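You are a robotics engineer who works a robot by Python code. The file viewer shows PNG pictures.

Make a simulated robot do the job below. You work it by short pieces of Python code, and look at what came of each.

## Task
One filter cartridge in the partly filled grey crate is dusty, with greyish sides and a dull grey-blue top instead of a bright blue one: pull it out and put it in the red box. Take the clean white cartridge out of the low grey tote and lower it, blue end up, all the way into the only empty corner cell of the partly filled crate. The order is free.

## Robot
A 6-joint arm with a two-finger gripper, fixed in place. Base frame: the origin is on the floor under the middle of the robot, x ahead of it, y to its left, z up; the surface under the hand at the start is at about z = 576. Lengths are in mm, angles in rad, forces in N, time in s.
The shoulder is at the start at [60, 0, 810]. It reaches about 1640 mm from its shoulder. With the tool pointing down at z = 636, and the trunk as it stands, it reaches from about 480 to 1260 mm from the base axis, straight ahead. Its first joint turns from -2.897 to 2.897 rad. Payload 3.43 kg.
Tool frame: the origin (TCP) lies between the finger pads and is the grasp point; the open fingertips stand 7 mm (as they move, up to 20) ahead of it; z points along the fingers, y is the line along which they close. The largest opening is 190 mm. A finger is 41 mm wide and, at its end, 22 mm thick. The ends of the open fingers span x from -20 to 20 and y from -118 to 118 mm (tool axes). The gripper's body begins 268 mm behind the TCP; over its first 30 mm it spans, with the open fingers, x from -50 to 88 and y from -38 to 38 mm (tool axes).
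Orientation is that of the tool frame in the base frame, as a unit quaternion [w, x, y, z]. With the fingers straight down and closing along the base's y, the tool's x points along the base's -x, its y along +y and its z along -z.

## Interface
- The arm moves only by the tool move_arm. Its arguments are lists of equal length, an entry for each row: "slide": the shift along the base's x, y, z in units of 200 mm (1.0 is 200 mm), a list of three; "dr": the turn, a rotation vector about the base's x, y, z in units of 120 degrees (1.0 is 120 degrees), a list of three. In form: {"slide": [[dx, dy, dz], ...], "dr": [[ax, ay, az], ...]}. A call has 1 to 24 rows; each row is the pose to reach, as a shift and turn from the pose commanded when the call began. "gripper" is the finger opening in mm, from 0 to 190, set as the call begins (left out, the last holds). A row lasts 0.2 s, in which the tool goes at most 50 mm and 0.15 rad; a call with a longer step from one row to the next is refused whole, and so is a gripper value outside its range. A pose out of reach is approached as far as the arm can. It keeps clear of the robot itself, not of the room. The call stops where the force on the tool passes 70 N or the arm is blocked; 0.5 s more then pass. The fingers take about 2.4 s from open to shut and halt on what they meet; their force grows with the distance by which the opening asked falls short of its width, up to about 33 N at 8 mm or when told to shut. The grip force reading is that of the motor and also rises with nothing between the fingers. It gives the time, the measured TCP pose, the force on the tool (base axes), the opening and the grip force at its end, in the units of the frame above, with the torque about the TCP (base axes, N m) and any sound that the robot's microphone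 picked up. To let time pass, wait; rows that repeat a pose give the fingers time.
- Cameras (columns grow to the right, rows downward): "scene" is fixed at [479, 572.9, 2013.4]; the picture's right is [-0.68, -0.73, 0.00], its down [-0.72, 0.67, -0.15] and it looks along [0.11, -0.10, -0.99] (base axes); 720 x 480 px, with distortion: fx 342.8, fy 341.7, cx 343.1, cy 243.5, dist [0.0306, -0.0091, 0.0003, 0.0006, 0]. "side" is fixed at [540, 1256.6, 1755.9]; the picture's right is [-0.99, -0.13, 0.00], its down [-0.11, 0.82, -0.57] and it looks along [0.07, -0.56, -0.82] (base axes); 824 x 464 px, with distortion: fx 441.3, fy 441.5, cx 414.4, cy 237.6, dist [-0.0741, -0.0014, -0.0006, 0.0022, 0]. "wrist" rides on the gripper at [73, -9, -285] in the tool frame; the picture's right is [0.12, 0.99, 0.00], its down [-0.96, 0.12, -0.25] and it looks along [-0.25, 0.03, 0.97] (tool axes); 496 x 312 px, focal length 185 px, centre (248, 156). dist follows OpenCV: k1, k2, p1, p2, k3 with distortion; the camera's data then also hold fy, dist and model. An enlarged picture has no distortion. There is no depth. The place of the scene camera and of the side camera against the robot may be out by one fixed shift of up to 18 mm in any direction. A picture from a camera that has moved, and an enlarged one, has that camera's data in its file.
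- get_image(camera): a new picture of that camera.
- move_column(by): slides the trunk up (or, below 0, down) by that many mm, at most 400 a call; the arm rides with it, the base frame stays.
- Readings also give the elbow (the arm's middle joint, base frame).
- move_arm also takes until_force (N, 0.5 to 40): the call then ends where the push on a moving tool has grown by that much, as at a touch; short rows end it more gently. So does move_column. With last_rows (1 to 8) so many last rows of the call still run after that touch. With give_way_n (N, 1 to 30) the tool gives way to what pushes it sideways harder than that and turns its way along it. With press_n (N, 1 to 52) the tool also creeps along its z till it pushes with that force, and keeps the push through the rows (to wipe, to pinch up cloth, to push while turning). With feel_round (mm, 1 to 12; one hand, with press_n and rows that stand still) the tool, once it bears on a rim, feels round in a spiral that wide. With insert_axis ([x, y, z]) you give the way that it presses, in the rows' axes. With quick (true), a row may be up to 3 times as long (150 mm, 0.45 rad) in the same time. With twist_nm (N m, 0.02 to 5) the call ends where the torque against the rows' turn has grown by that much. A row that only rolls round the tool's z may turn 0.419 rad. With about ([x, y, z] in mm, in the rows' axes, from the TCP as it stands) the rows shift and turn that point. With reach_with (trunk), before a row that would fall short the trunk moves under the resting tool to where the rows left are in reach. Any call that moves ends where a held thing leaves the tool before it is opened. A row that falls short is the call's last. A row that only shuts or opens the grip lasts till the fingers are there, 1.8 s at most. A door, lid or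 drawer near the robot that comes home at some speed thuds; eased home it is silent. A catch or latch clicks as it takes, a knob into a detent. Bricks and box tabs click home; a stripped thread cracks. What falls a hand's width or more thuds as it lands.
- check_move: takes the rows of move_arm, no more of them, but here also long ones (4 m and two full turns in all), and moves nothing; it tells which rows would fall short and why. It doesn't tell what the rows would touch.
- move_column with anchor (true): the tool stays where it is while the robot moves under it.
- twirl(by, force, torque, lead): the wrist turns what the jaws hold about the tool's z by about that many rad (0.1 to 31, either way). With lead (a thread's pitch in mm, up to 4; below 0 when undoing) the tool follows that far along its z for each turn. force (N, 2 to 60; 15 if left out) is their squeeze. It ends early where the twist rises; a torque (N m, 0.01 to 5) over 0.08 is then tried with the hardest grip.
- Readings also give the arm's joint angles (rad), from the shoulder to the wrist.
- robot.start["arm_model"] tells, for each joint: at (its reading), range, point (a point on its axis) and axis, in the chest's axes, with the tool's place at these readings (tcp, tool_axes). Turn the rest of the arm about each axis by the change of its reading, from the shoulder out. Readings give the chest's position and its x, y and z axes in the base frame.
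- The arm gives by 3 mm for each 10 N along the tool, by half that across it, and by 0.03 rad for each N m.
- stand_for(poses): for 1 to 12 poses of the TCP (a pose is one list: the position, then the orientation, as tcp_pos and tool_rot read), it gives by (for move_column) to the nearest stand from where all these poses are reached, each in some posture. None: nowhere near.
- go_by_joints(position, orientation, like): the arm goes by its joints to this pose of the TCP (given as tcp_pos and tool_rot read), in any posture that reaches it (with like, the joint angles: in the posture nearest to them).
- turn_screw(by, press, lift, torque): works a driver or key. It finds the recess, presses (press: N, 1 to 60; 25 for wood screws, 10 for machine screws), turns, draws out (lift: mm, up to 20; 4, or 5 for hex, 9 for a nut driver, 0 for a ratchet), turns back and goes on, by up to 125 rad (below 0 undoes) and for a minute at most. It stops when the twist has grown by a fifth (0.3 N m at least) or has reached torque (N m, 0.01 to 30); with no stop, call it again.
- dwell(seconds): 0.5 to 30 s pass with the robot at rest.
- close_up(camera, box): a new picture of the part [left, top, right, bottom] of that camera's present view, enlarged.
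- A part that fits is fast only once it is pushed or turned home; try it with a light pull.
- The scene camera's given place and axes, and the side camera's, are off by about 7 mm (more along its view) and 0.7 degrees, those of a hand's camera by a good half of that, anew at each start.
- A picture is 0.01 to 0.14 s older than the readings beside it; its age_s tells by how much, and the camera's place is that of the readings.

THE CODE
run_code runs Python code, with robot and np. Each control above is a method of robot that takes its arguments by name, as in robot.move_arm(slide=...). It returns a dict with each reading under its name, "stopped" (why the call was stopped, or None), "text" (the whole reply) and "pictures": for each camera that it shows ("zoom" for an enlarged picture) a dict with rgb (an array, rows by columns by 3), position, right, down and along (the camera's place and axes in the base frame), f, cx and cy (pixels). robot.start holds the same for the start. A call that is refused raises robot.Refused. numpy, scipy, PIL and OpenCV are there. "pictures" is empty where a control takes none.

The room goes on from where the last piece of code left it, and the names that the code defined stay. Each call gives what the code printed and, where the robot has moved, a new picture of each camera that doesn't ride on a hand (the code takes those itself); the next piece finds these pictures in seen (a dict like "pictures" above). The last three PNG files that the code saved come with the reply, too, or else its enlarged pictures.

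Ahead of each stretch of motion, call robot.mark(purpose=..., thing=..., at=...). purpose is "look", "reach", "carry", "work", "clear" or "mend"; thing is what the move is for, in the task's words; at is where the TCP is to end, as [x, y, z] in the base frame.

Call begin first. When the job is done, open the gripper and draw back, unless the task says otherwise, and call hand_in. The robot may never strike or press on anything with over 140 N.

Request:
begin()

```text
The code runs in /workdir/runs/start0.
clock: 0.0
tcp_pos: [721.7, -42.5, 1042.3]
tool_rot: [0.0, 0.0, 1.0, 0.001]
force: [-0.1, -0.2, -0.2]
wrist_torque: [0.01, -0.01, -0.01]
width: 190.0
finger_force: 0.2
joint angles: [0.065, 0.148, 0.0, 1.602, 0.0, 1.389, -0.065]
elbow: [210.4, -11.3, 1501.3]
trunk travel left (down, up): [-185.0, 55.0]
chest position: [-0.2, -1.1, 810.1]
chest axes: [[1.0, 0.0004, -0.0001], [-0.0004, 1.0, 0.0], [0.0001, 0.0, 1.0]]
at 0 s; pictures: scene, side
```

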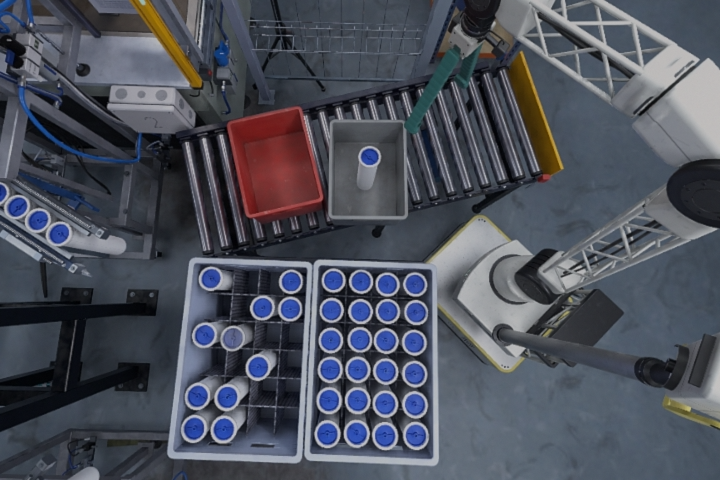

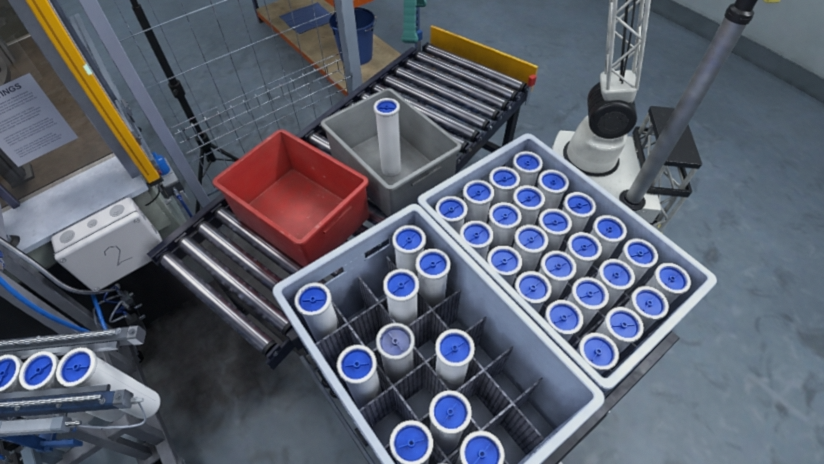

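```python
from PIL import Image
import cv2
print(robot.start.keys())
print(robot.start['arm_model'])
for k,v in robot.start['pictures'].items():
    print(k,{a:b for a,b in v.items() if a!='rgb'})
z1=robot.close_up(camera='scene',box=[160,245,330,475])
z2=robot.close_up(camera='side',box=[260,190,620,464])
w=robot.get_image(camera='wrist')
def sv(r,n,k=None):
    p=r['pictures']; k=k or list(p)[0]
    Image.fromarray(p[k]['rgb']).save(n); print(n,p[k]['rgb'].shape,{a:b for a,b in p[k].items() if a!='rgb'}); return p[k]
Z1=sv(z1,'a.png');Z2=sv(z2,'b.png');W0=sv(w,'c.png')
```

```text
dict_keys(['stopped', 'text', 'clock', 'tcp_pos', 'tool_rot', 'force', 'wrist_torque', 'width', 'finger_force', 'joint angles', 'elbow', 'trunk travel left (down, up)', 'chest position', 'chest axes', 'pictures', 'arm_model'])
{'at': [0.06423, 0.14853, 0.0, 1.60291, 0.0, 1.39015, -0.06458], 'range': [[-2.86234, 2.86234], [-1.46608, 2.05949], [0.0, 0.0], [0.03491, 2.56563], [-2.86234, 2.86234], [-2.00713, 2.00713], [-3.00197, 3.00197]], 'point': [[60.0, 0.0, -214.3], [60.0, 0.0, 0.1], [91.3, -2.1, 210.0], [211.4, -9.8, 692.9], [380.9, -20.7, 710.2], [722.9, -42.7, 647.6], [722.9, -42.7, 577.6]], 'axis': [[0.0001, 0.0, -1.0], [0.0642, 0.9979, 0.0], [0.0, 0.0, 0.0], [0.0642, 0.9979, 0.0], [0.9817, -0.0632, -0.1797], [0.0642, 0.9979, 0.0], [0.0, 0.0, -1.0]], 'slides': [False, False, False, False, False, False, False], 'tcp': [722.9, -42.7, 232.6], 'tool_axes': [[-1.0, -0.0003, 0.0], [-0.0003, 1.0, 0.0], [0.0, 0.0, -1.0]]}
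scene {'position': array([ 479. ,  572.9, 2013.4]), 'right': array([-0.6809, -0.7324,  0.    ]), 'down': array([-0.7241,  0.6732, -0.15  ]), 'along': array([ 0.1099, -0.1022, -0.9887]), 'f': 342.8, 'cx': 343.1, 'cy': 243.5, 'fy': 341.7, 'dist': array([ 0.0306, -0.0091,  0.0003,  0.0006,  0.    ]), 'model': 'radial', 'age_s': 0.095}
wrist {'position': array([ 651.2,  -50. , 1328.9]), 'right': array([-0.119 ,  0.9929, -0.0018]), 'down': array([0.9618, 0.1157, 0.2478]), 'along': array([ 0.2462,  0.0278, -0.9688]), 'f': 184.9, 'cx': 248.0, 'cy': 156.0, 'age_s': 0.047}
side {'position': array([ 540. , 1256.6, 1755.9]), 'right': array([-0.9916, -0.1296,  0.    ]), 'down': array([-0.1067,  0.8161, -0.5679]), 'along': array([ 0.0736, -0.5631, -0.8231]), 'f': 441.3, 'cx': 414.4, 'cy': 237.6, 'fy': 441.5, 'dist': array([-0.0741, -0.0014, -0.0006,  0.0022,  0.    ]), 'model': 'radial', 'age_s': 0.102}
a.png (482, 720, 3) {'position': array([ 479. ,  572.9, 2013.4]), 'right': array([-0.6809, -0.7324,  0.    ]), 'down': array([-0.7241,  0.6732, -0.15  ]), 'along': array([ 0.1099, -0.1022, -0.9887]), 'f': 725.3, 'cx': 566.1, 'cy': -3.2, 'age_s': 0.095}
b.png (460, 824, 3) {'position': array([ 540. , 1256.6, 1755.9]), 'right': array([-0.9916, -0.1296,  0.    ]), 'down': array([-0.1067,  0.8161, -0.5679]), 'along': array([ 0.0736, -0.5631, -0.8231]), 'f': 716.0, 'cx': 368.9, 'cy': 78.2, 'age_s': 0.102}
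c.png (312, 496, 3) {'position': array([ 651.2,  -50. , 1328.9]), 'right': array([-0.119 ,  0.9929, -0.0018]), 'down': array([0.9618, 0.1157, 0.2478]), 'along': array([ 0.2462,  0.0278, -0.9688]), 'f': 184.9, 'cx': 248.0, 'cy': 156.0, 'age_s': 0.047}
at 0 s; pictures: a.png, b.png, c.png
```

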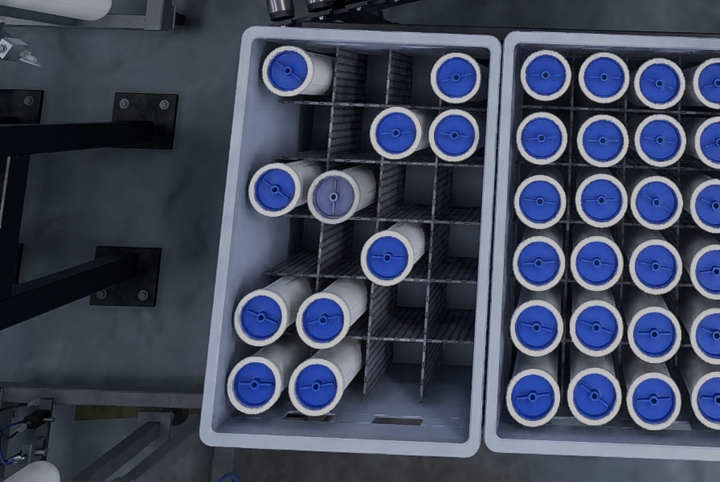

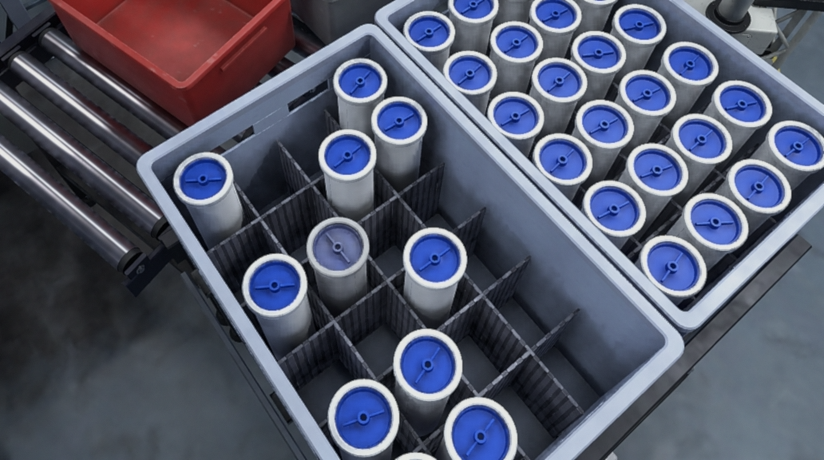

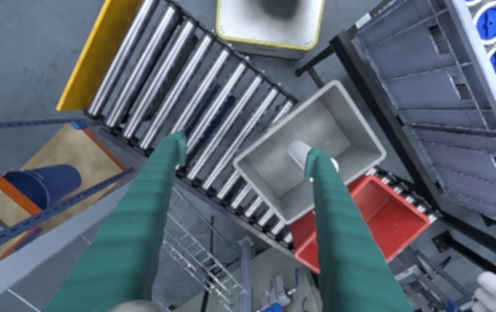

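```python
def cu(cam,box,n=None):
    r=robot.close_up(camera=cam,box=box); p=r['pictures']; p=p[list(p)[0]]
    if n: Image.fromarray(p['rgb']).save(n)
    return p
def ray(c,u,v):
    if 'dist' in c:
        K=np.array([[c['f'],0,c['cx']],[0,c.get('fy',c['f']),c['cy']],[0,0,1]])
        x,y=cv2.undistortPoints(np.array([[[u,v]]],float),K,np.array(c['dist'],float))[0,0]
    else: x=(u-c['cx'])/c['f'];y=(v-c['cy'])/c.get('fy',c['f'])
    d=x*np.array(c['right'])+y*np.array(c['down'])+np.array(c['along'])
    return np.array(c['position'],float),d/np.linalg.norm(d)
def atz(c,u,v,z):
    o,d=ray(c,u,v); return o+d*(z-o[2])/d[2]
def proj(c,P):
    q=np.array(P,float)-c['position']; x=q@c['right']/(q@c['along']);y=q@c['down']/(q@c['along'])
    if 'dist' in c:
        k1,k2,p1,p2,k3=c['dist'];r=x*x+y*y;s=1+k1*r+k2*r*r+k3*r**3
        x,y=x*s+2*p1*x*y+p2*(r+2*x*x),y*s+p1*(r+2*y*y)+2*p2*x*y
    return np.stack([c['cx']+c['f']*x,c['cy']+c.get('fy',c['f'])*y],-1)
def tri(obs):
    A=np.zeros((3,3));b=np.zeros(3);R=[]
    for c,u,v in obs:
        o,d=ray(c,u,v);M=np.eye(3)-np.outer(d,d);A+=M;b+=M@o;R.append((o,M))
    P=np.linalg.solve(A,b)
    return P,[float(np.linalg.norm(M@(P-o))) for o,M in R]
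np.set_printoptions(precision=3,suppress=True)
T1=cu('scene',[220,95,420,229],'a.png');T2=cu('side',[200,80,500,270],'b.png')
T3=cu('scene',[225,360,345,470],'c.png')
for n,a,b in [('dusty',(333.5,197),(337.5,246.5)),('c00',(287.5,71),(203,178)),('c30',(455.5,77),(359.5,81)),('c23',(386.5,257.5),(435,258)),('c14',(323,319.5),(428,364.5))]:
    print(n,tri([(Z1,*a),(Z2,*b)]))
```

```text
dusty (array([622.051, 922.738, 881.886]), [2.00530967400039, 2.005309674000542])
c00 (array([815.925, 851.957, 884.66 ]), [2.519142337668427, 2.5191423376681565])
c30 (array([630.093, 667.141, 884.199]), [0.9477218232938978, 0.9477218232938921])
c23 (array([499.146, 921.499, 881.499]), [0.34848086221660796, 0.3484808622166185])
c14 (array([ 496.784, 1049.565,  877.084]), [0.612572220163968, 0.6125722201639789])
at 0 s; pictures: a.png, b.png, c.png
```

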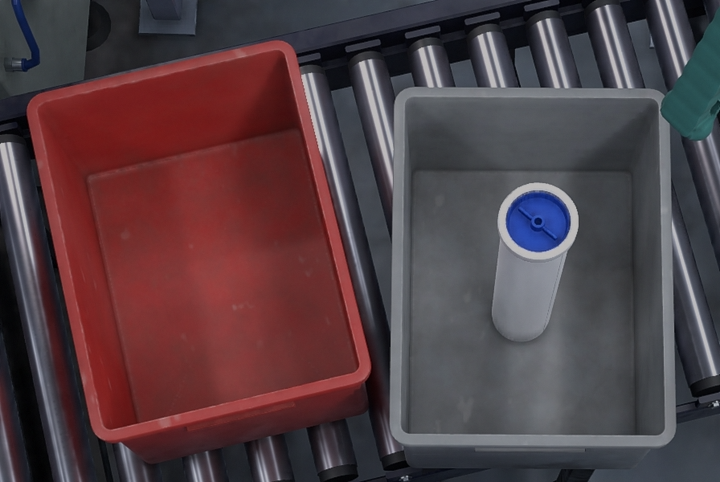

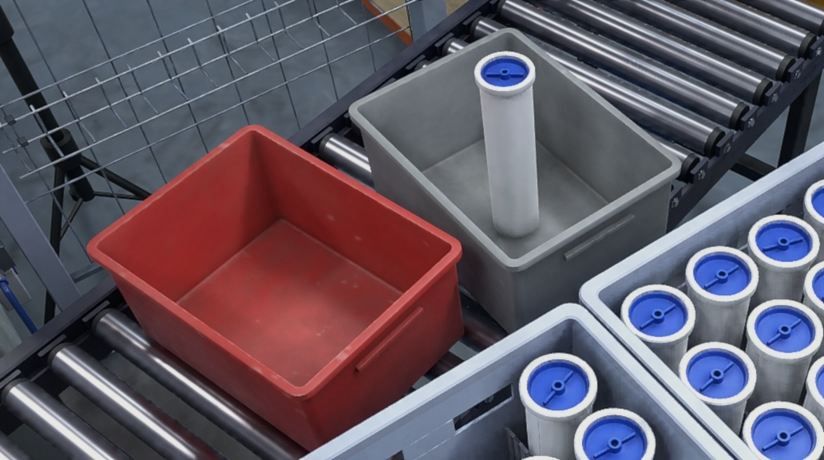

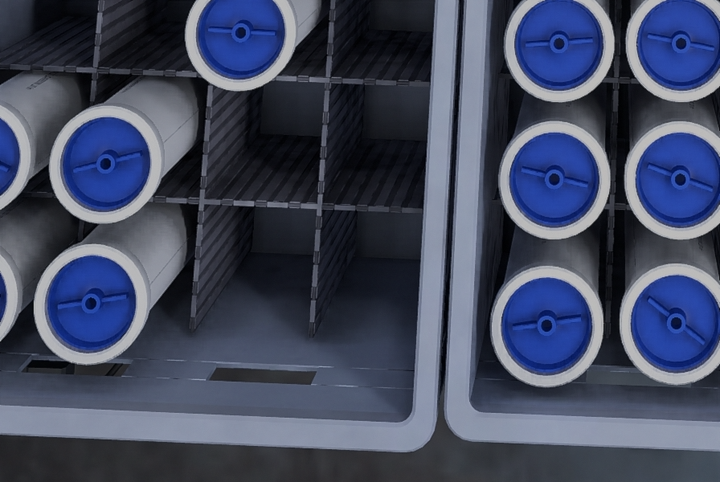

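```python
print('clean top',tri([(T1,538,221),(T2,505,70)]))
for n,a,b in [('red a',(30,97),(88,247)),('red b',(291,42),(250,126)),('red c',(369,378),(461,245)),('red d',(99,439),(301,397)),
 ('redfloor a',(88,177),(177,302)),('redfloor b',(299,129),(280,218)),
 ('tote a',(397,90),(350,107)),('tote b',(668,91),(510,28)),('tote c',(673,444),(681,165)),('tote d',(393,442),(515,268)),('clean base',(521,315),(516,220))]:
    print(n,tri([(T1,*a),(T2,*b)]))
for n,a,b in [('crate a',(245,29),(137,162)),('crate b',(499,38),(367,24)),('crate c',(478,455),(683,347)),('div end 3',(422,402),(577,310)),('div end 2',(365,399),(584,413)),]:
    print(n,tri([(Z1,*a),(Z2,*b)]))
S3=cu('side',[450,330,610,464],'a.png')
S4=cu('side',[330,290,490,380],'b.png')
T4=cu('scene',[185,300,305,380],'c.png')
```

```text
clean top (array([767.059, 179.238, 877.364]), [0.02145879387669985, 0.021458793876579244])
red a (array([1274.44 ,  443.963,  756.385]), [1.787891988348719, 1.7878919883483981])
red b (array([1136.292,  191.447,  750.589]), [1.791049489948541, 1.7910494899483986])
red c (array([792.681, 387.987, 766.14 ]), [2.1480539881386087, 2.148053988138671])
red d (array([935.153, 636.494, 759.422]), [0.30405553233179494, 0.30405553233155075])
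redfloor a (array([1194.285,  449.562,  670.623]), [14.018604136054348, 14.018604136054519])
redfloor b (array([1127.059,  211.67 ,  586.823]), [0.20331041191855112, 0.20331041191839605])
tote a (array([1003.489,  149.947,  766.429]), [2.860731245996495, 2.8607312459968464])
tote b (array([808.475, -69.401, 755.082]), [1.0335598664411776, 1.0335598664407155])
tote c (array([525.913, 205.051, 764.64 ]), [0.970348190943176, 0.9703481909433459])
tote d (array([722.004, 415.815, 765.403]), [1.3781536096888964, 1.3781536096888338])
clean base (array([765.822, 178.228, 597.15 ]), [0.6916872498276717, 0.6916872498276376])
crate a (array([901.21 , 852.345, 910.507]), [1.9165138018307646, 1.9165138018309797])
crate b (array([628.531, 577.02 , 906.485]), [3.2502811624644807, 3.2502811624647223])
crate c (array([206.915, 996.998, 897.757]), [0.612415690111866, 0.6124156901118329])
div end 3 (array([330.394, 987.353, 948.417]), [9.62130965859181, 9.621309658591846])
div end 2 (array([ 347.259, 1076.898,  891.85 ]), [24.820647246214616, 24.820647246214648])
at 0 s; pictures: a.png, b.png, c.png
```

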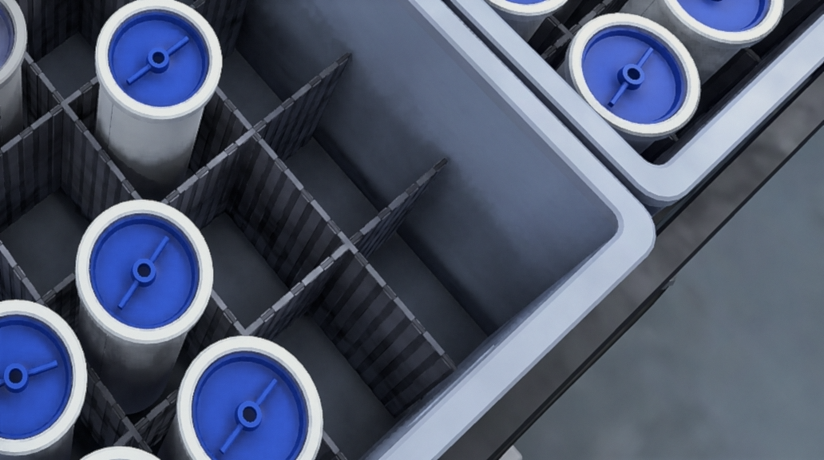

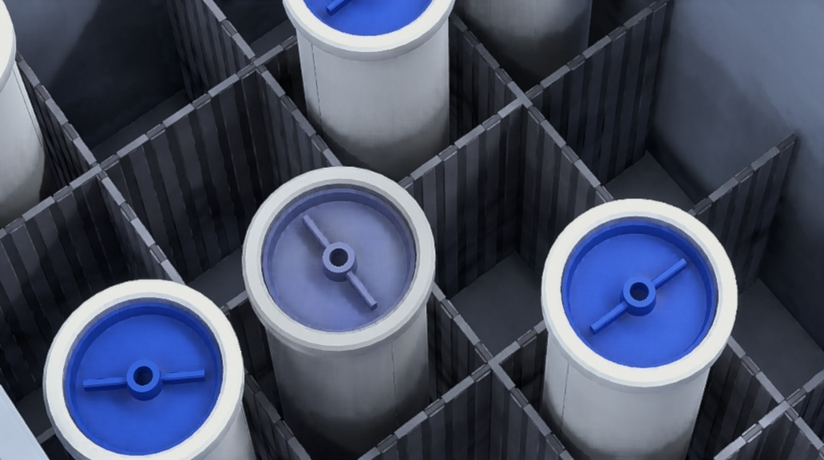

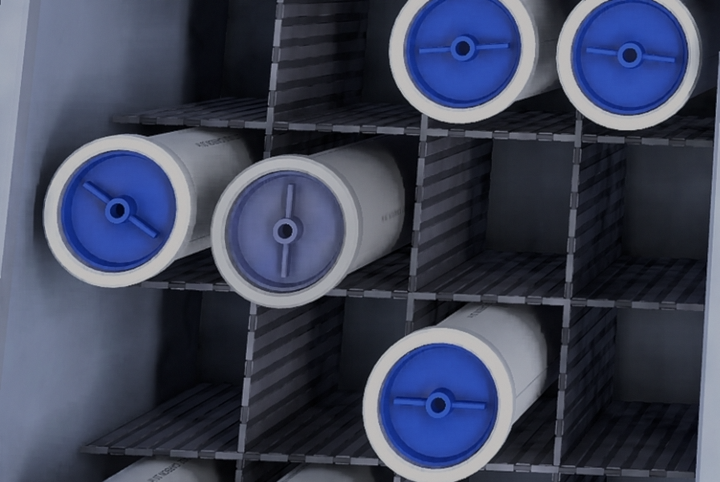

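```python
G={}
for n,o in [('x23,45',[(T3,319,207),(S3,352,243)]),('x23,34',[(T3,328,80),(S3,252,131)]),('x12,45',[(T3,201,203),(S3,246,333)]),
 ('x23,12',[(T4,578,138),(S4,526,100)]),('x12,23',[(T4,411,296),(S4,494,364)]),('x23,34b',[(T4,556,470),(S4,790,403)]),
 ('dusty hub',[(T4,286,231),(S4,339,258)]),('n02 hub',[(T4,118,210),(S4,144,376)]),('n23 hub',[(T4,438.5,405),(S4,639,292)]),('n14',[(T3,107,163.5),(S3,144.5,270)]),('n15',[(T3,91,303),(S3,249.5,414)]),('f05',[(T3,547,325),(S3,633,73.5)])]:
    G[n]=tri(o);print(n,G[n])
# diameters
for z in (880,886):
    print(z,np.linalg.norm(atz(T4,211,231,z)-atz(T4,359,231,z)),np.linalg.norm(atz(T4,286,155,z)-atz(T4,286,308,z)))
print(np.linalg.norm(atz(T2,474.5,70,880)-atz(T2,535.5,70,880)),np.linalg.norm(atz(T2,492,218,597)-atz(T2,539,218,597)))
print('corner rim',atz(T3,412,420,900),atz(T3,433,0,900),atz(T3,0,406,900))
print('div ends',atz(T3,311,337,745),atz(T3,192,331,745),atz(S3,446,160,745),atz(S3,350,55,745))
S5=cu('side',[350,90,430,185],'a.png')
S6=cu('scene',[395,10,515,145],'b.png')
S7=cu('side',[370,0,470,60],'c.png')
```

```text
x23,45 (array([360.583, 991.836, 781.823]), [1.3382832805317335, 1.3382832805317846])
x23,34 (array([426.916, 925.895, 780.396]), [0.23477446299112759, 0.2347744629911758])
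x12,45 (array([ 425.527, 1055.925,  780.918]), [0.2029865635997356, 0.20298656359972897])
x23,12 (array([556.534, 794.879, 782.409]), [0.15605231227271169, 0.15605231227294508])
x12,23 (array([556.198, 924.375, 780.853]), [0.6739265263407314, 0.6739265263408859])
x23,34b (array([425.974, 925.685, 783.789]), [0.8688437457671344, 0.8688437457670763])
dusty hub (array([621.821, 922.709, 881.059]), [1.912487932999219, 1.9124879329994717])
n02 hub (array([691.419, 981.496, 880.606]), [2.1936981753998883, 2.19369817540014])
n23 hub (array([498.596, 921.182, 881.257]), [1.1207884324783908, 1.1207884324783763])
n14 (array([ 496.114, 1049.276,  877.876]), [1.3850514903384363, 1.3850514903383966])
n15 (array([ 432.435, 1117.431,  876.513]), [0.7611512960571959, 0.7611512960571437])
f05 (array([204.453, 892.909, 882.718]), [1.537792799125193, 1.5377927991251366])
880 78.75625614041554 79.12706854287038
886 78.33933577969337 78.70818517313583
78.92684028646244 71.57453015000033
corner rim [228.138 994.947 900.   ] [421.864 802.194 900.   ] [ 424.552 1193.341  900.   ]
div ends [ 291.034 1071.406  745.   ] [ 357.21  1136.209  745.   ] [286.926 916.763 745.   ] [354.04  848.309 745.   ]
at 0 s; pictures: a.png, b.png, c.png
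```

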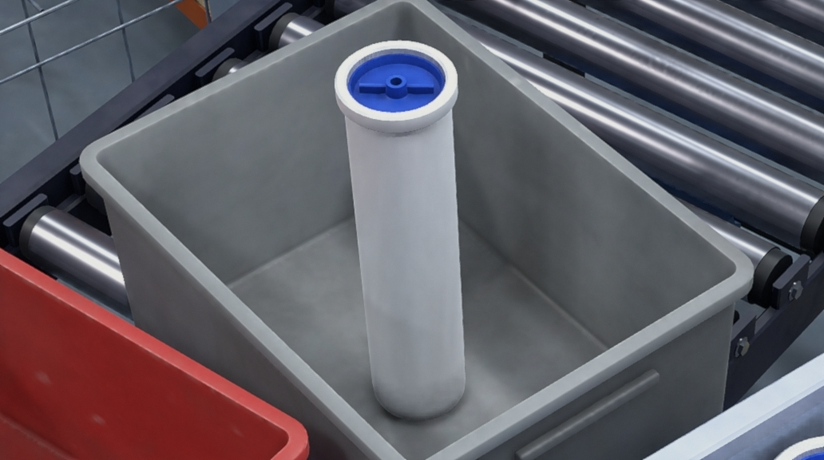

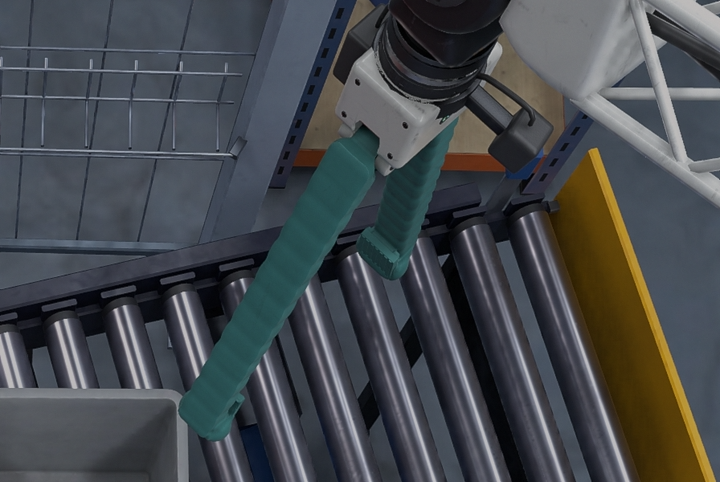

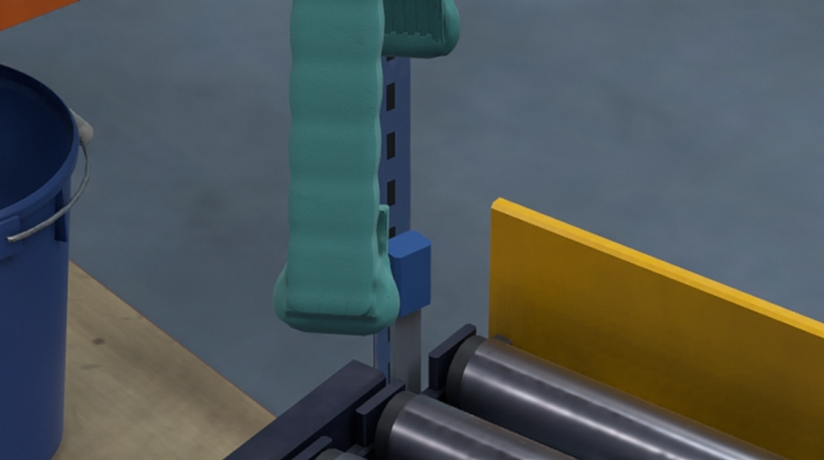

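```python
F1=cu('scene',[398,65,478,140],'a.png')
F2=cu('wrist',[140,110,360,210],'b.png')
F3=cu('scene',[255,405,335,468],'c.png')
print(tri([(S6,208,425),(S7,337,325)]))
print('div ends',atz(T3,311,337,781),atz(T3,192,331,781),atz(S3,446,160,781),atz(S3,350,55,781))
print(proj(W0,[767,179,880]),proj(W0,[526,205,764]),proj(W0,[722,416,765]),proj(W0,[808,-69,760]))
```

```text
(array([ 704.909,   80.844, 1035.561]), [3.208622258149523, 3.20862225814943])
div ends [ 296.369 1057.257  781.   ] [ 360.667 1120.221  781.   ] [295.938 928.865 781.   ] [360.662 862.849 781.   ]
[332.388 166.483] [343.041  74.454] [393.973 150.318] [236.546 158.397]
at 0 s; pictures: a.png, b.png, c.png
```

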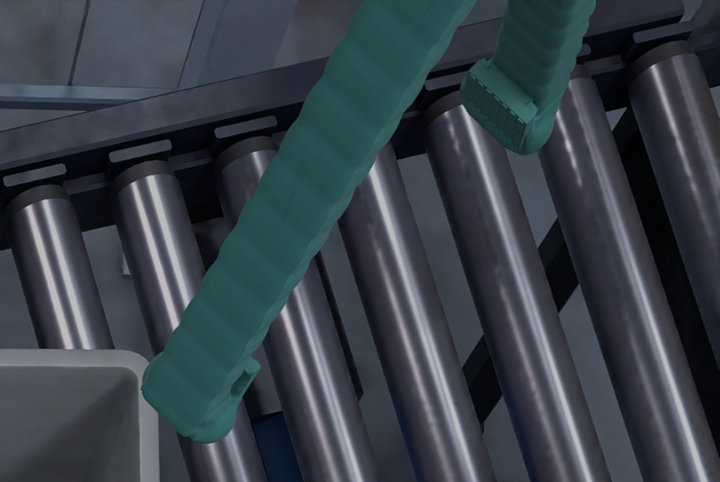

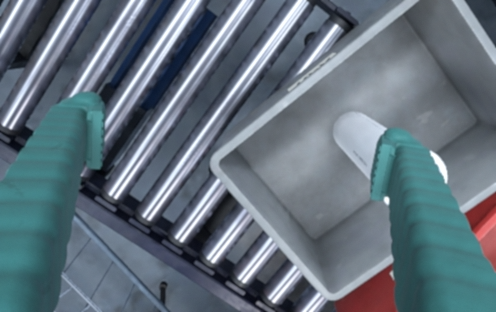

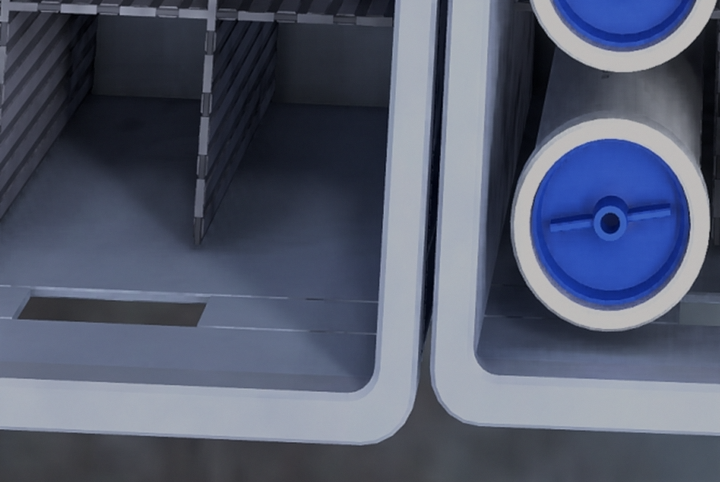

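```python
def plane(c,p,q):
    o,d1=ray(c,*p);_,d2=ray(c,*q);n=np.cross(d1,d2);n/=np.linalg.norm(n);return n,n@o
def onplane(c,p,pl):
    o,d=ray(c,*p);n,k=pl;return o+d*(k-n@o)/(n@d)
eb=G['x23,45'][0]-G['x23,12'][0];eb[2]=0;pb=np.linalg.norm(eb)/3;eb/=np.linalg.norm(eb);ea=np.array([-eb[1],eb[0],0])
print(ea,eb,pb)
X0=G['x23,45'][0]
loc=lambda P:np.array([(P-X0)@ea,(P-X0)@eb,P[2]])
pl=plane(S3,(412,0),(615,208))
print('col wall',[loc(onplane(F3,p,pl)) for p in [(399,0),(378,375)]])
pl=plane(S3,(612,238),(365,460))
print('row wall',[loc(onplane(F3,p,pl)) for p in [(0,379),(355,392)]])
print('ends',loc(atz(F3,197,243,781)),loc(atz(S3,446,160,781)))
for k in G: print(k,loc(G[k][0]))
for z in (585,595,605): print(z,loc(atz(F3,275,103,z)),loc(atz(S3,400,235,z)),loc(atz(S3,488,335,z)),loc(atz(S3,313,137,z)))
S8=cu('side',[520,350,610,440],'a.png')
S9=cu('side',[385,195,455,265],'b.png')
W1=cu('wrist',[225,70,445,280],'c.png')
```

```text
[-0.709 -0.705  0.   ] [-0.705  0.709  0.   ] 92.6097366736239
col wall [array([ 94.213, -48.832, 909.022]), array([ 94.067,  86.519, 909.673])]
row wall [array([-50.266,  93.536, 909.745]), array([ 84.367,  97.648, 898.525])]
ends [ -0.491  91.525 781.   ] [ 90.241   0.952 781.   ]
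x23,45 [  0.      0.    781.823]
x23,34 [ -0.517 -93.531 780.396]
x12,45 [-91.241  -0.371 780.918]
x23,12 [  -0.    -277.829  782.409]
x12,23 [ -91.094 -185.79   780.853]
x23,34b [  0.3   -93.016 783.789]
dusty hub [-136.441 -233.254  881.059]
n02 hub [-227.242 -240.667  880.606]
n23 hub [ -48.008 -147.428  881.257]
n14 [-136.592  -54.869  877.876]
n15 [-139.518   38.359  876.513]
f05 [180.456  39.986 882.718]
585 [  0.4    99.668 585.   ] [ 98.952   7.615 585.   ] [ 98.864 100.142 585.   ] [ 98.549 -90.598 585.   ]
595 [  1.878  96.306 595.   ] [ 95.426   8.073 595.   ] [ 95.338  99.809 595.   ] [ 95.026 -89.302 595.   ]
605 [  3.356  92.944 605.   ] [ 91.899   8.53  605.   ] [ 91.813  99.476 605.   ] [ 91.503 -88.006 605.   ]
at 0 s; pictures: a.png, b.png, c.png
```

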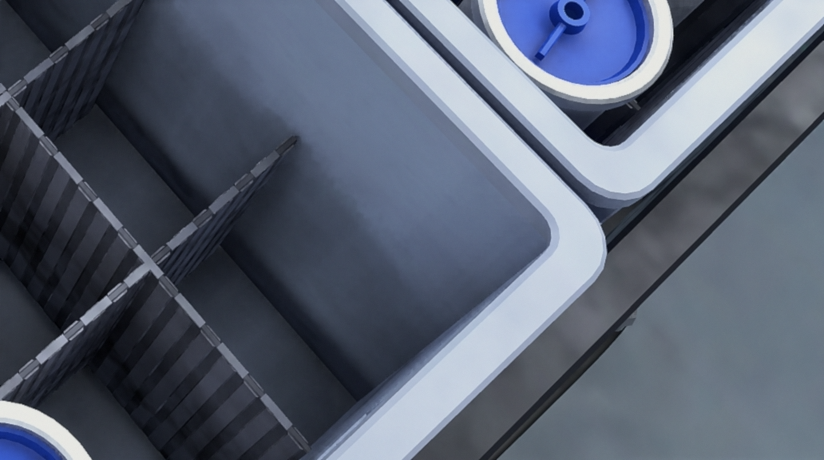

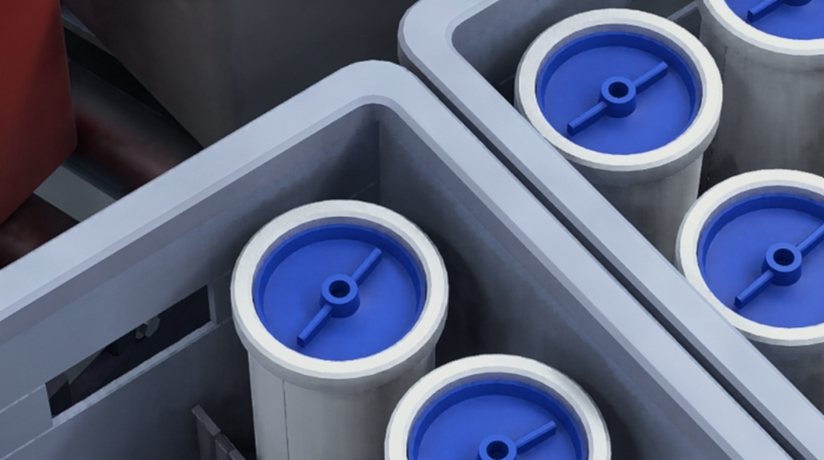

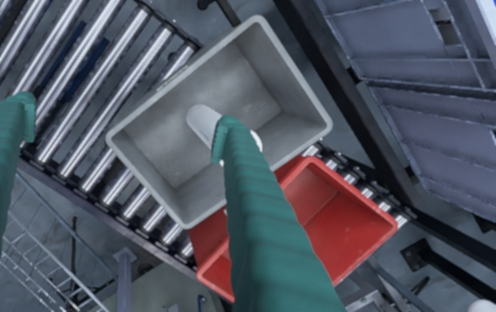

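```python
from scipy.spatial.transform import Rotation as Ro, Slerp
for n,p,ref in [('tote c',(260,15),(525.9,205)),('tote d',(332,126),(722,415.8)),('tote b',(106,136),(808.5,-69.4)),('tote a',(185,229),(1003.5,150)),('red d',(399,226),(935,636.5))]:
    P=atz(W1,*p,762);print(n,P,P[:2]-ref)
R0=Ro.from_quat([0,1,0,0])
def q_of(R): q=R.as_quat();return [q[3],q[0],q[1],q[2]]
def R_of(q): return Ro.from_quat([q[1],q[2],q[3],q[0]])
def ori(yaw,tilt=0,roll=0):
    # tilt>0: fingers point outward (toward tool -x), roll>0: fingers point toward tool +y
    return Ro.from_euler('z',yaw,degrees=True)*Ro.from_euler('x',roll,degrees=True)*Ro.from_euler('y',-tilt,degrees=True)*R0
print(ori(45,25).as_matrix())
cmdP=np.array(robot.start['tcp_pos'],float);cmdR=R_of(robot.start['tool_rot'])
def rows(poses):
    return dict(slide=[((np.array(p)-cmdP)/200).tolist() for p,R in poses],dr=[((R*cmdR.inv()).as_rotvec()/np.radians(120)).tolist() for p,R in poses])
for n,ps in [('corner',[([318,977,1085],ori(0))]),('corner',[([318,977,1120],ori(0))]),('corner hi',[([340,930,1220],ori(0,0,12))]),('dusty',[([637,908,870],ori(45,25)),([637,908,1220],ori(45,25))]),('dusty20',[([637,908,1220],ori(45,20))]),('red',[([1050,400,1100],ori(25,25)),([1050,400,860],ori(25,25))])]:
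    print(n,robot.check_move(**rows(ps))['text']); print(robot.stand_for(poses=[list(p)+q_of(R) for p,R in ps])['text'])
```

```text
tote c [542.128 192.972 762.   ] [ 16.228 -12.028]
tote d [739.469 396.983 762.   ] [ 17.469 -18.817]
tote b [818.82  -77.398 762.   ] [10.32  -7.998]
tote a [1022.91   129.686  762.   ] [ 19.41  -20.314]
red d [954.841 625.202 762.   ] [ 19.841 -11.298]
[[-0.641 -0.707  0.299]
 [-0.641  0.707  0.299]
 [-0.423  0.    -0.906]]
corner every row is in reach
by: None
corner would fall short: row 1 (row 1: joint 5 at its end (1 is at the shoulder); short by 34.0 mm and 0.0 rad; the last pose is in reach with the trunk moved by 50.0 mm; with reach_with the robot looks for a place from which the rows are in reach)
by: None
corner hi every row is in reach
by: None
dusty every row is in reach
by: None
dusty20 would fall short: row 1 (row 1: the arm is stretched; short by 17.0 mm and 0.017 rad; the last pose is in reach with the trunk moved by 50.0 mm; with reach_with the robot looks for a place from which the rows are in reach)
by: None
red every row is in reach
by: 0.0
at 0 s; pictures: scene, side
```

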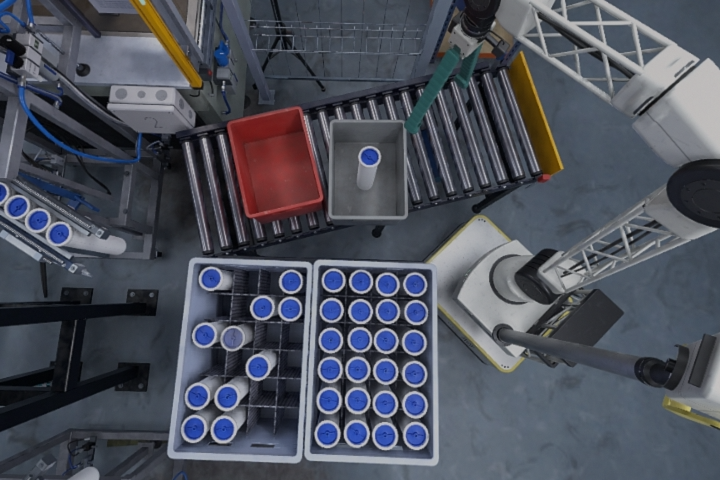

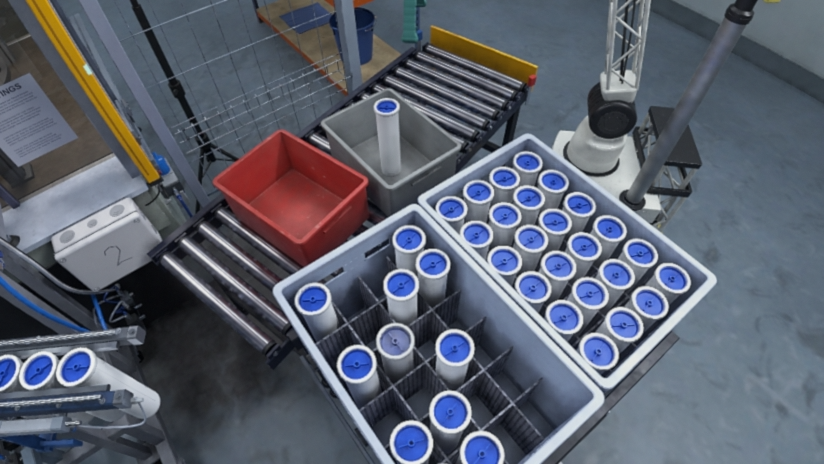

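```python
from scipy.interpolate import PchipInterpolator
def path(wps,vmax=44,wmax=0.12,acc=14,rad=0):
    """rows through waypoints (from the commanded pose), corners rounded, eased at both ends"""
    P=np.array([cmdP]+[np.array(w[0],float) for w in wps]);Rs=Ro.concatenate([cmdR]+[w[1] for w in wps])
    d=[max(np.linalg.norm(P[i+1]-P[i]),(Rs[i+1]*Rs[i].inv()).magnitude()*vmax/wmax,1e-3) for i in range(len(wps))]
    s=np.r_[0,np.cumsum(d)];L=s[-1]
    sl=Slerp(s,Rs)
    lin=lambda t:np.stack([np.interp(t,s,P[:,k]) for k in range(3)],-1)
    def pos(t):
        r=min(rad,t,L-t)
        return lin(np.linspace(t-r,t+r,41)).mean(0)
    n=1
    while True:
        v=np.array([min(vmax,acc*(i+0.7),acc*(n-i-0.3)) for i in range(n)])
        if v.sum()>=L:break
        n+=1
    t=np.minimum(np.cumsum(v)*L/v.sum(),L)
    return [(pos(x),sl(x)) for x in t]
def show(r):
    print({k:r[k] for k in r if k not in('text','pictures','chest axes','elbow')})
def run(ps,**kw):
    global cmdP,cmdR,last
    r=robot.move_arm(**rows(ps),**kw);last=r
    if r['stopped'] is None: cmdP=np.array(ps[-1][0],float);cmdR=ps[-1][1]
    else: cmdP=np.array(r['tcp_pos'],float);cmdR=R_of(r['tool_rot'])
    print(r['text']);return r
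def img(cam,n=None):
    p=robot.get_image(camera=cam)['pictures'];p=p[list(p)[0]]
    if n: Image.fromarray(p['rgb']).save(n)
    return p
robot.mark(purpose='reach',thing='clean white cartridge',at=[790,164,872])
ps=path([([780,135,975],R0),([790,164,930],R0)],rad=40)
print(len(ps));r=run(ps,gripper=112)
W2=cu('wrist',[188,112,308,188]);Image.fromarray(W2['rgb']).resize((992,624),Image.BICUBIC).save('a.png')
A1=cu('scene',[320,95,440,190],'b.png');A2=cu('side',[340,55,440,135],'c.png')
print(W2['rgb'].shape)
```

```text
9
clock: 2.3
tcp_pos: [791.6, 162.0, 931.2]
tool_rot: [-0.001, 0.001, 1.0, -0.002]
force: [0.3, 0.4, 0.2]
wrist_torque: [0.01, 0.04, 0.0]
width: 112.6
finger_force: 0.0
joint angles: [-0.22, 0.295, 0.0, 1.618, -0.003, 1.23, 0.223]
elbow: [305.2, 55.7, 1472.0]
joints allow a turn about the tool's z of: [2.793, -3.142]
trunk travel left (down, up): [-185.0, 55.0]
chest position: [-0.1, -1.0, 810.1]
chest axes: [[1.0, 0.0, -0.0001], [0.0, 1.0, -0.0001], [0.0001, 0.0001, 1.0]]
(312, 496, 3)
at 2 s; pictures: scene, side, a.png, b.png, c.png
```

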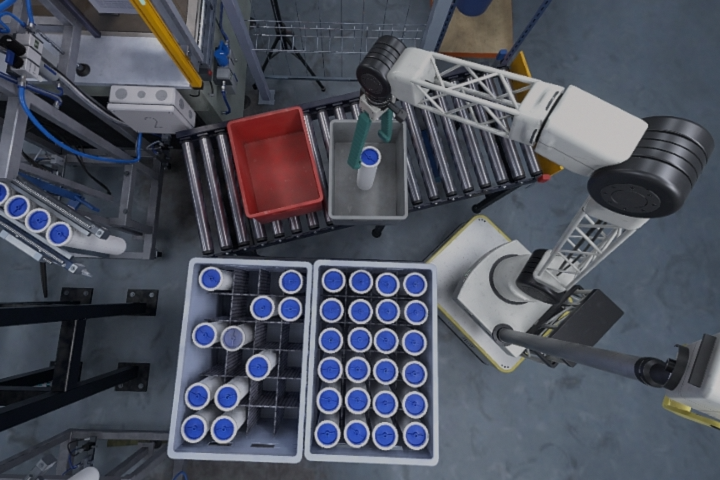

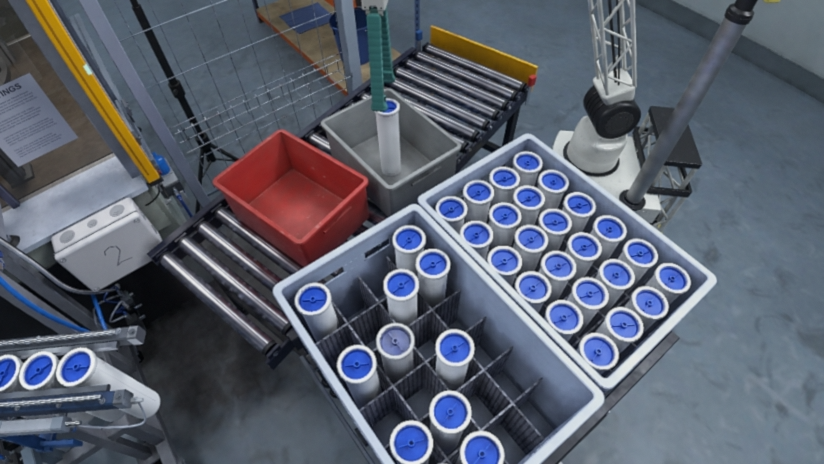

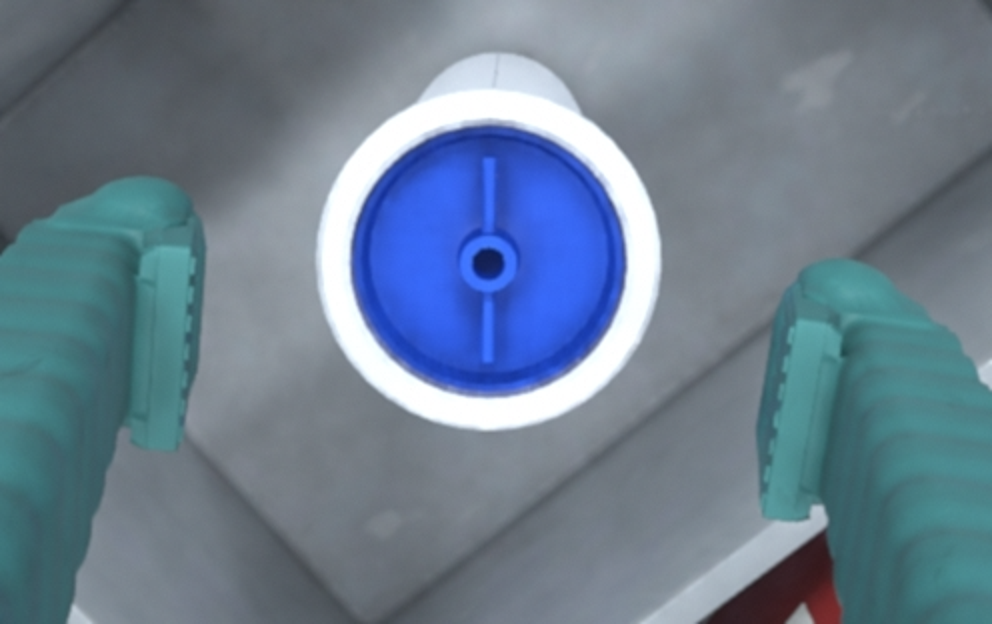

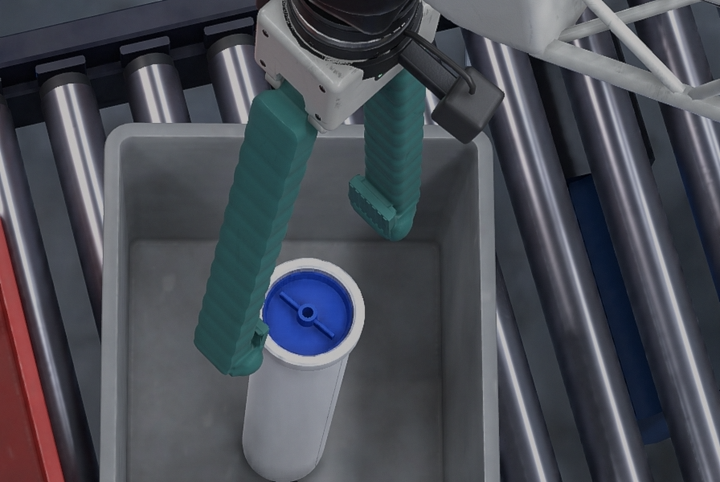

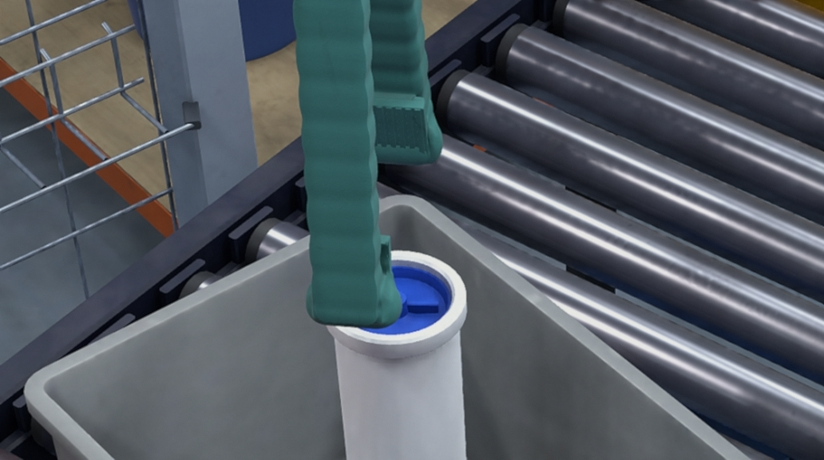

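```python
from scipy.optimize import least_squares
from scipy.ndimage import map_coordinates
def ring(c,u,v,r0,r1,angs=None,sign=-1,ch=None):
    g=c['rgb'].astype(float);g=g.mean(2) if ch is None else g[...,ch]
    out=[];rr=np.arange(r0,r1,0.25)
    for a in np.radians(np.arange(0,360,6) if angs is None else angs):
        pr=map_coordinates(g,[v+rr*np.sin(a),u+rr*np.cos(a)],order=1);d=np.convolve(np.gradient(pr),np.ones(7)/7,'same')*sign
        k=d.argmax();out.append((u+rr[k]*np.cos(a),v+rr[k]*np.sin(a)))
    return np.array(out)
def fitc(c,pts,x0,rad=None,z=None):
    def f(x):
        zz=x[2] if z is None else z; r=rad if z is None else x[2]
        return [np.linalg.norm(atz(c,u,v,zz)[:2]-x[:2])-r for u,v in pts]
    s=least_squares(f,x0,loss='soft_l1',f_scale=0.3);return s.x,np.median(np.abs(s.fun))
pts=ring(W2,244.5,129.5,78,95)
print(fitc(W2,pts,[784,164,882],rad=39.25))
print('base edge',atz(W2,248.5,26,585),atz(W2,210,50,585),atz(W2,290,57,585))
tcp=np.array(last['tcp_pos'])
for z in (0,10,20):
    print(z,[atz(W2,u/2,v/2,tcp[2]+z)-tcp for u,v in [(195,250),(180,448),(785,320),(765,518)]])
print('tips',[atz(W2,u/2,v/2,tcp[2]-10)-tcp for u,v in [(140,177),(840,259),(205,235),(776,315),(30,228),(950,335)]])
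print('pad top corners far finger',tri([(A1,351,182),(A2,372,103)]),tri([(A1,388,217),(A2,420,107)]),tri([(A1,385,233),(A2,421,152)]))
print('near tip',tri([(A1,222,360),(A2,354,320)]))
pts=ring(T1,538,221,34,46);print(fitc(T1,pts,[767,179,39],z=880))
```

```text
(array([783.933, 158.532, 874.935]), np.float64(0.0824779621956111))
base edge [750.714 155.875 585.   ] [773.633 126.806 585.   ] [771.49 192.7  585.  ]
0 [array([-14.037, -59.463,   0.   ]), array([ 25.512, -59.635,   0.   ]), array([-13.926,  53.605,   0.   ]), array([26.159, 56.291,  0.   ])]
10 [array([-16.038, -57.641,  10.   ]), array([ 22.116, -57.807,  10.   ]), array([-15.932,  51.44 ,  10.   ]), array([22.74 , 54.031, 10.   ])]
20 [array([-18.04 , -55.819,  20.   ]), array([ 18.72 , -55.979,  20.   ]), array([-17.937,  49.274,  20.   ]), array([19.321, 51.771, 20.   ])]
tips [array([-25.073, -72.872, -10.   ]), array([-25.3  ,  64.446, -10.   ]), array([-15.235, -59.549, -10.   ]), array([-12.71 ,  53.836, -10.   ]), array([-12.546, -93.621, -10.   ]), array([-12.807,  88.753, -10.   ])]
pad top corners far finger (array([787.073, 127.354, 960.216]), [3.4193818861104526, 3.4193818861106453]) (array([758.207, 124.937, 957.429]), [0.20508844204709023, 0.20508844204710894]) (array([759.589, 121.209, 926.88 ]), [0.2331829895726033, 0.2331829895725622])
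near tip (array([771.01 , 259.074, 923.643]), [1.537112816198661, 1.5371128161986725])
(array([766.796, 179.956,  39.069]), np.float64(0.08679859344281127))
at 2 s; pictures: none, as the robot has not moved
```

```python
robot.mark(purpose='reach',thing='clean white cartridge',at=[789,162,867])
r=run(path([([789,162.5,867],R0)],vmax=25,acc=10))
r=run([(cmdP,cmdR)],gripper=66)
W3=cu('wrist',[188,112,308,188]);Image.fromarray(W3['rgb']).resize((992,624),Image.BICUBIC).save('a.png')
A1=cu('scene',[320,115,420,195],'b.png');A2=cu('side',[340,75,440,185],'c.png')
```

```text
clock: 3.7
tcp_pos: [790.9, 163.3, 865.8]
tool_rot: [-0.001, 0.001, 1.0, -0.001]
force: [-0.1, 0.0, -0.9]
wrist_torque: [-0.03, -0.01, -0.01]
width: 112.6
finger_force: 0.0
joint angles: [-0.22, 0.321, 0.0, 1.712, -0.002, 1.112, 0.222]
elbow: [320.5, 55.4, 1466.6]
joints allow a turn about the tool's z of: [2.793, -3.142]
trunk travel left (down, up): [-185.0, 55.0]
chest position: [-0.2, -1.0, 810.1]
chest axes: [[1.0, 0.0, -0.0001], [0.0, 1.0, -0.0001], [0.0001, 0.0001, 1.0]]
clock: 5.1
tcp_pos: [790.1, 162.3, 866.3]
tool_rot: [0.0, 0.001, 1.0, -0.001]
force: [-0.9, -0.7, 0.4]
mean force: [0.14, -0.12, 0.11]
wrist_torque: [0.0, -0.03, 0.02]
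width: 78.8
finger_force: 32.4
joint angles: [-0.22, 0.319, 0.0, 1.71, -0.002, 1.112, 0.222]
elbow: [322.7, 58.0, 1467.8]
joints allow a turn about the tool's z of: [2.793, -3.142]
trunk travel left (down, up): [-185.0, 55.0]
chest position: [-0.1, -1.0, 810.1]
chest axes: [[1.0, 0.0, -0.0001], [0.0, 1.0, -0.0001], [0.0001, 0.0001, 1.0]]
at 5 s; pictures: scene, side, a.png, b.png, c.png
```

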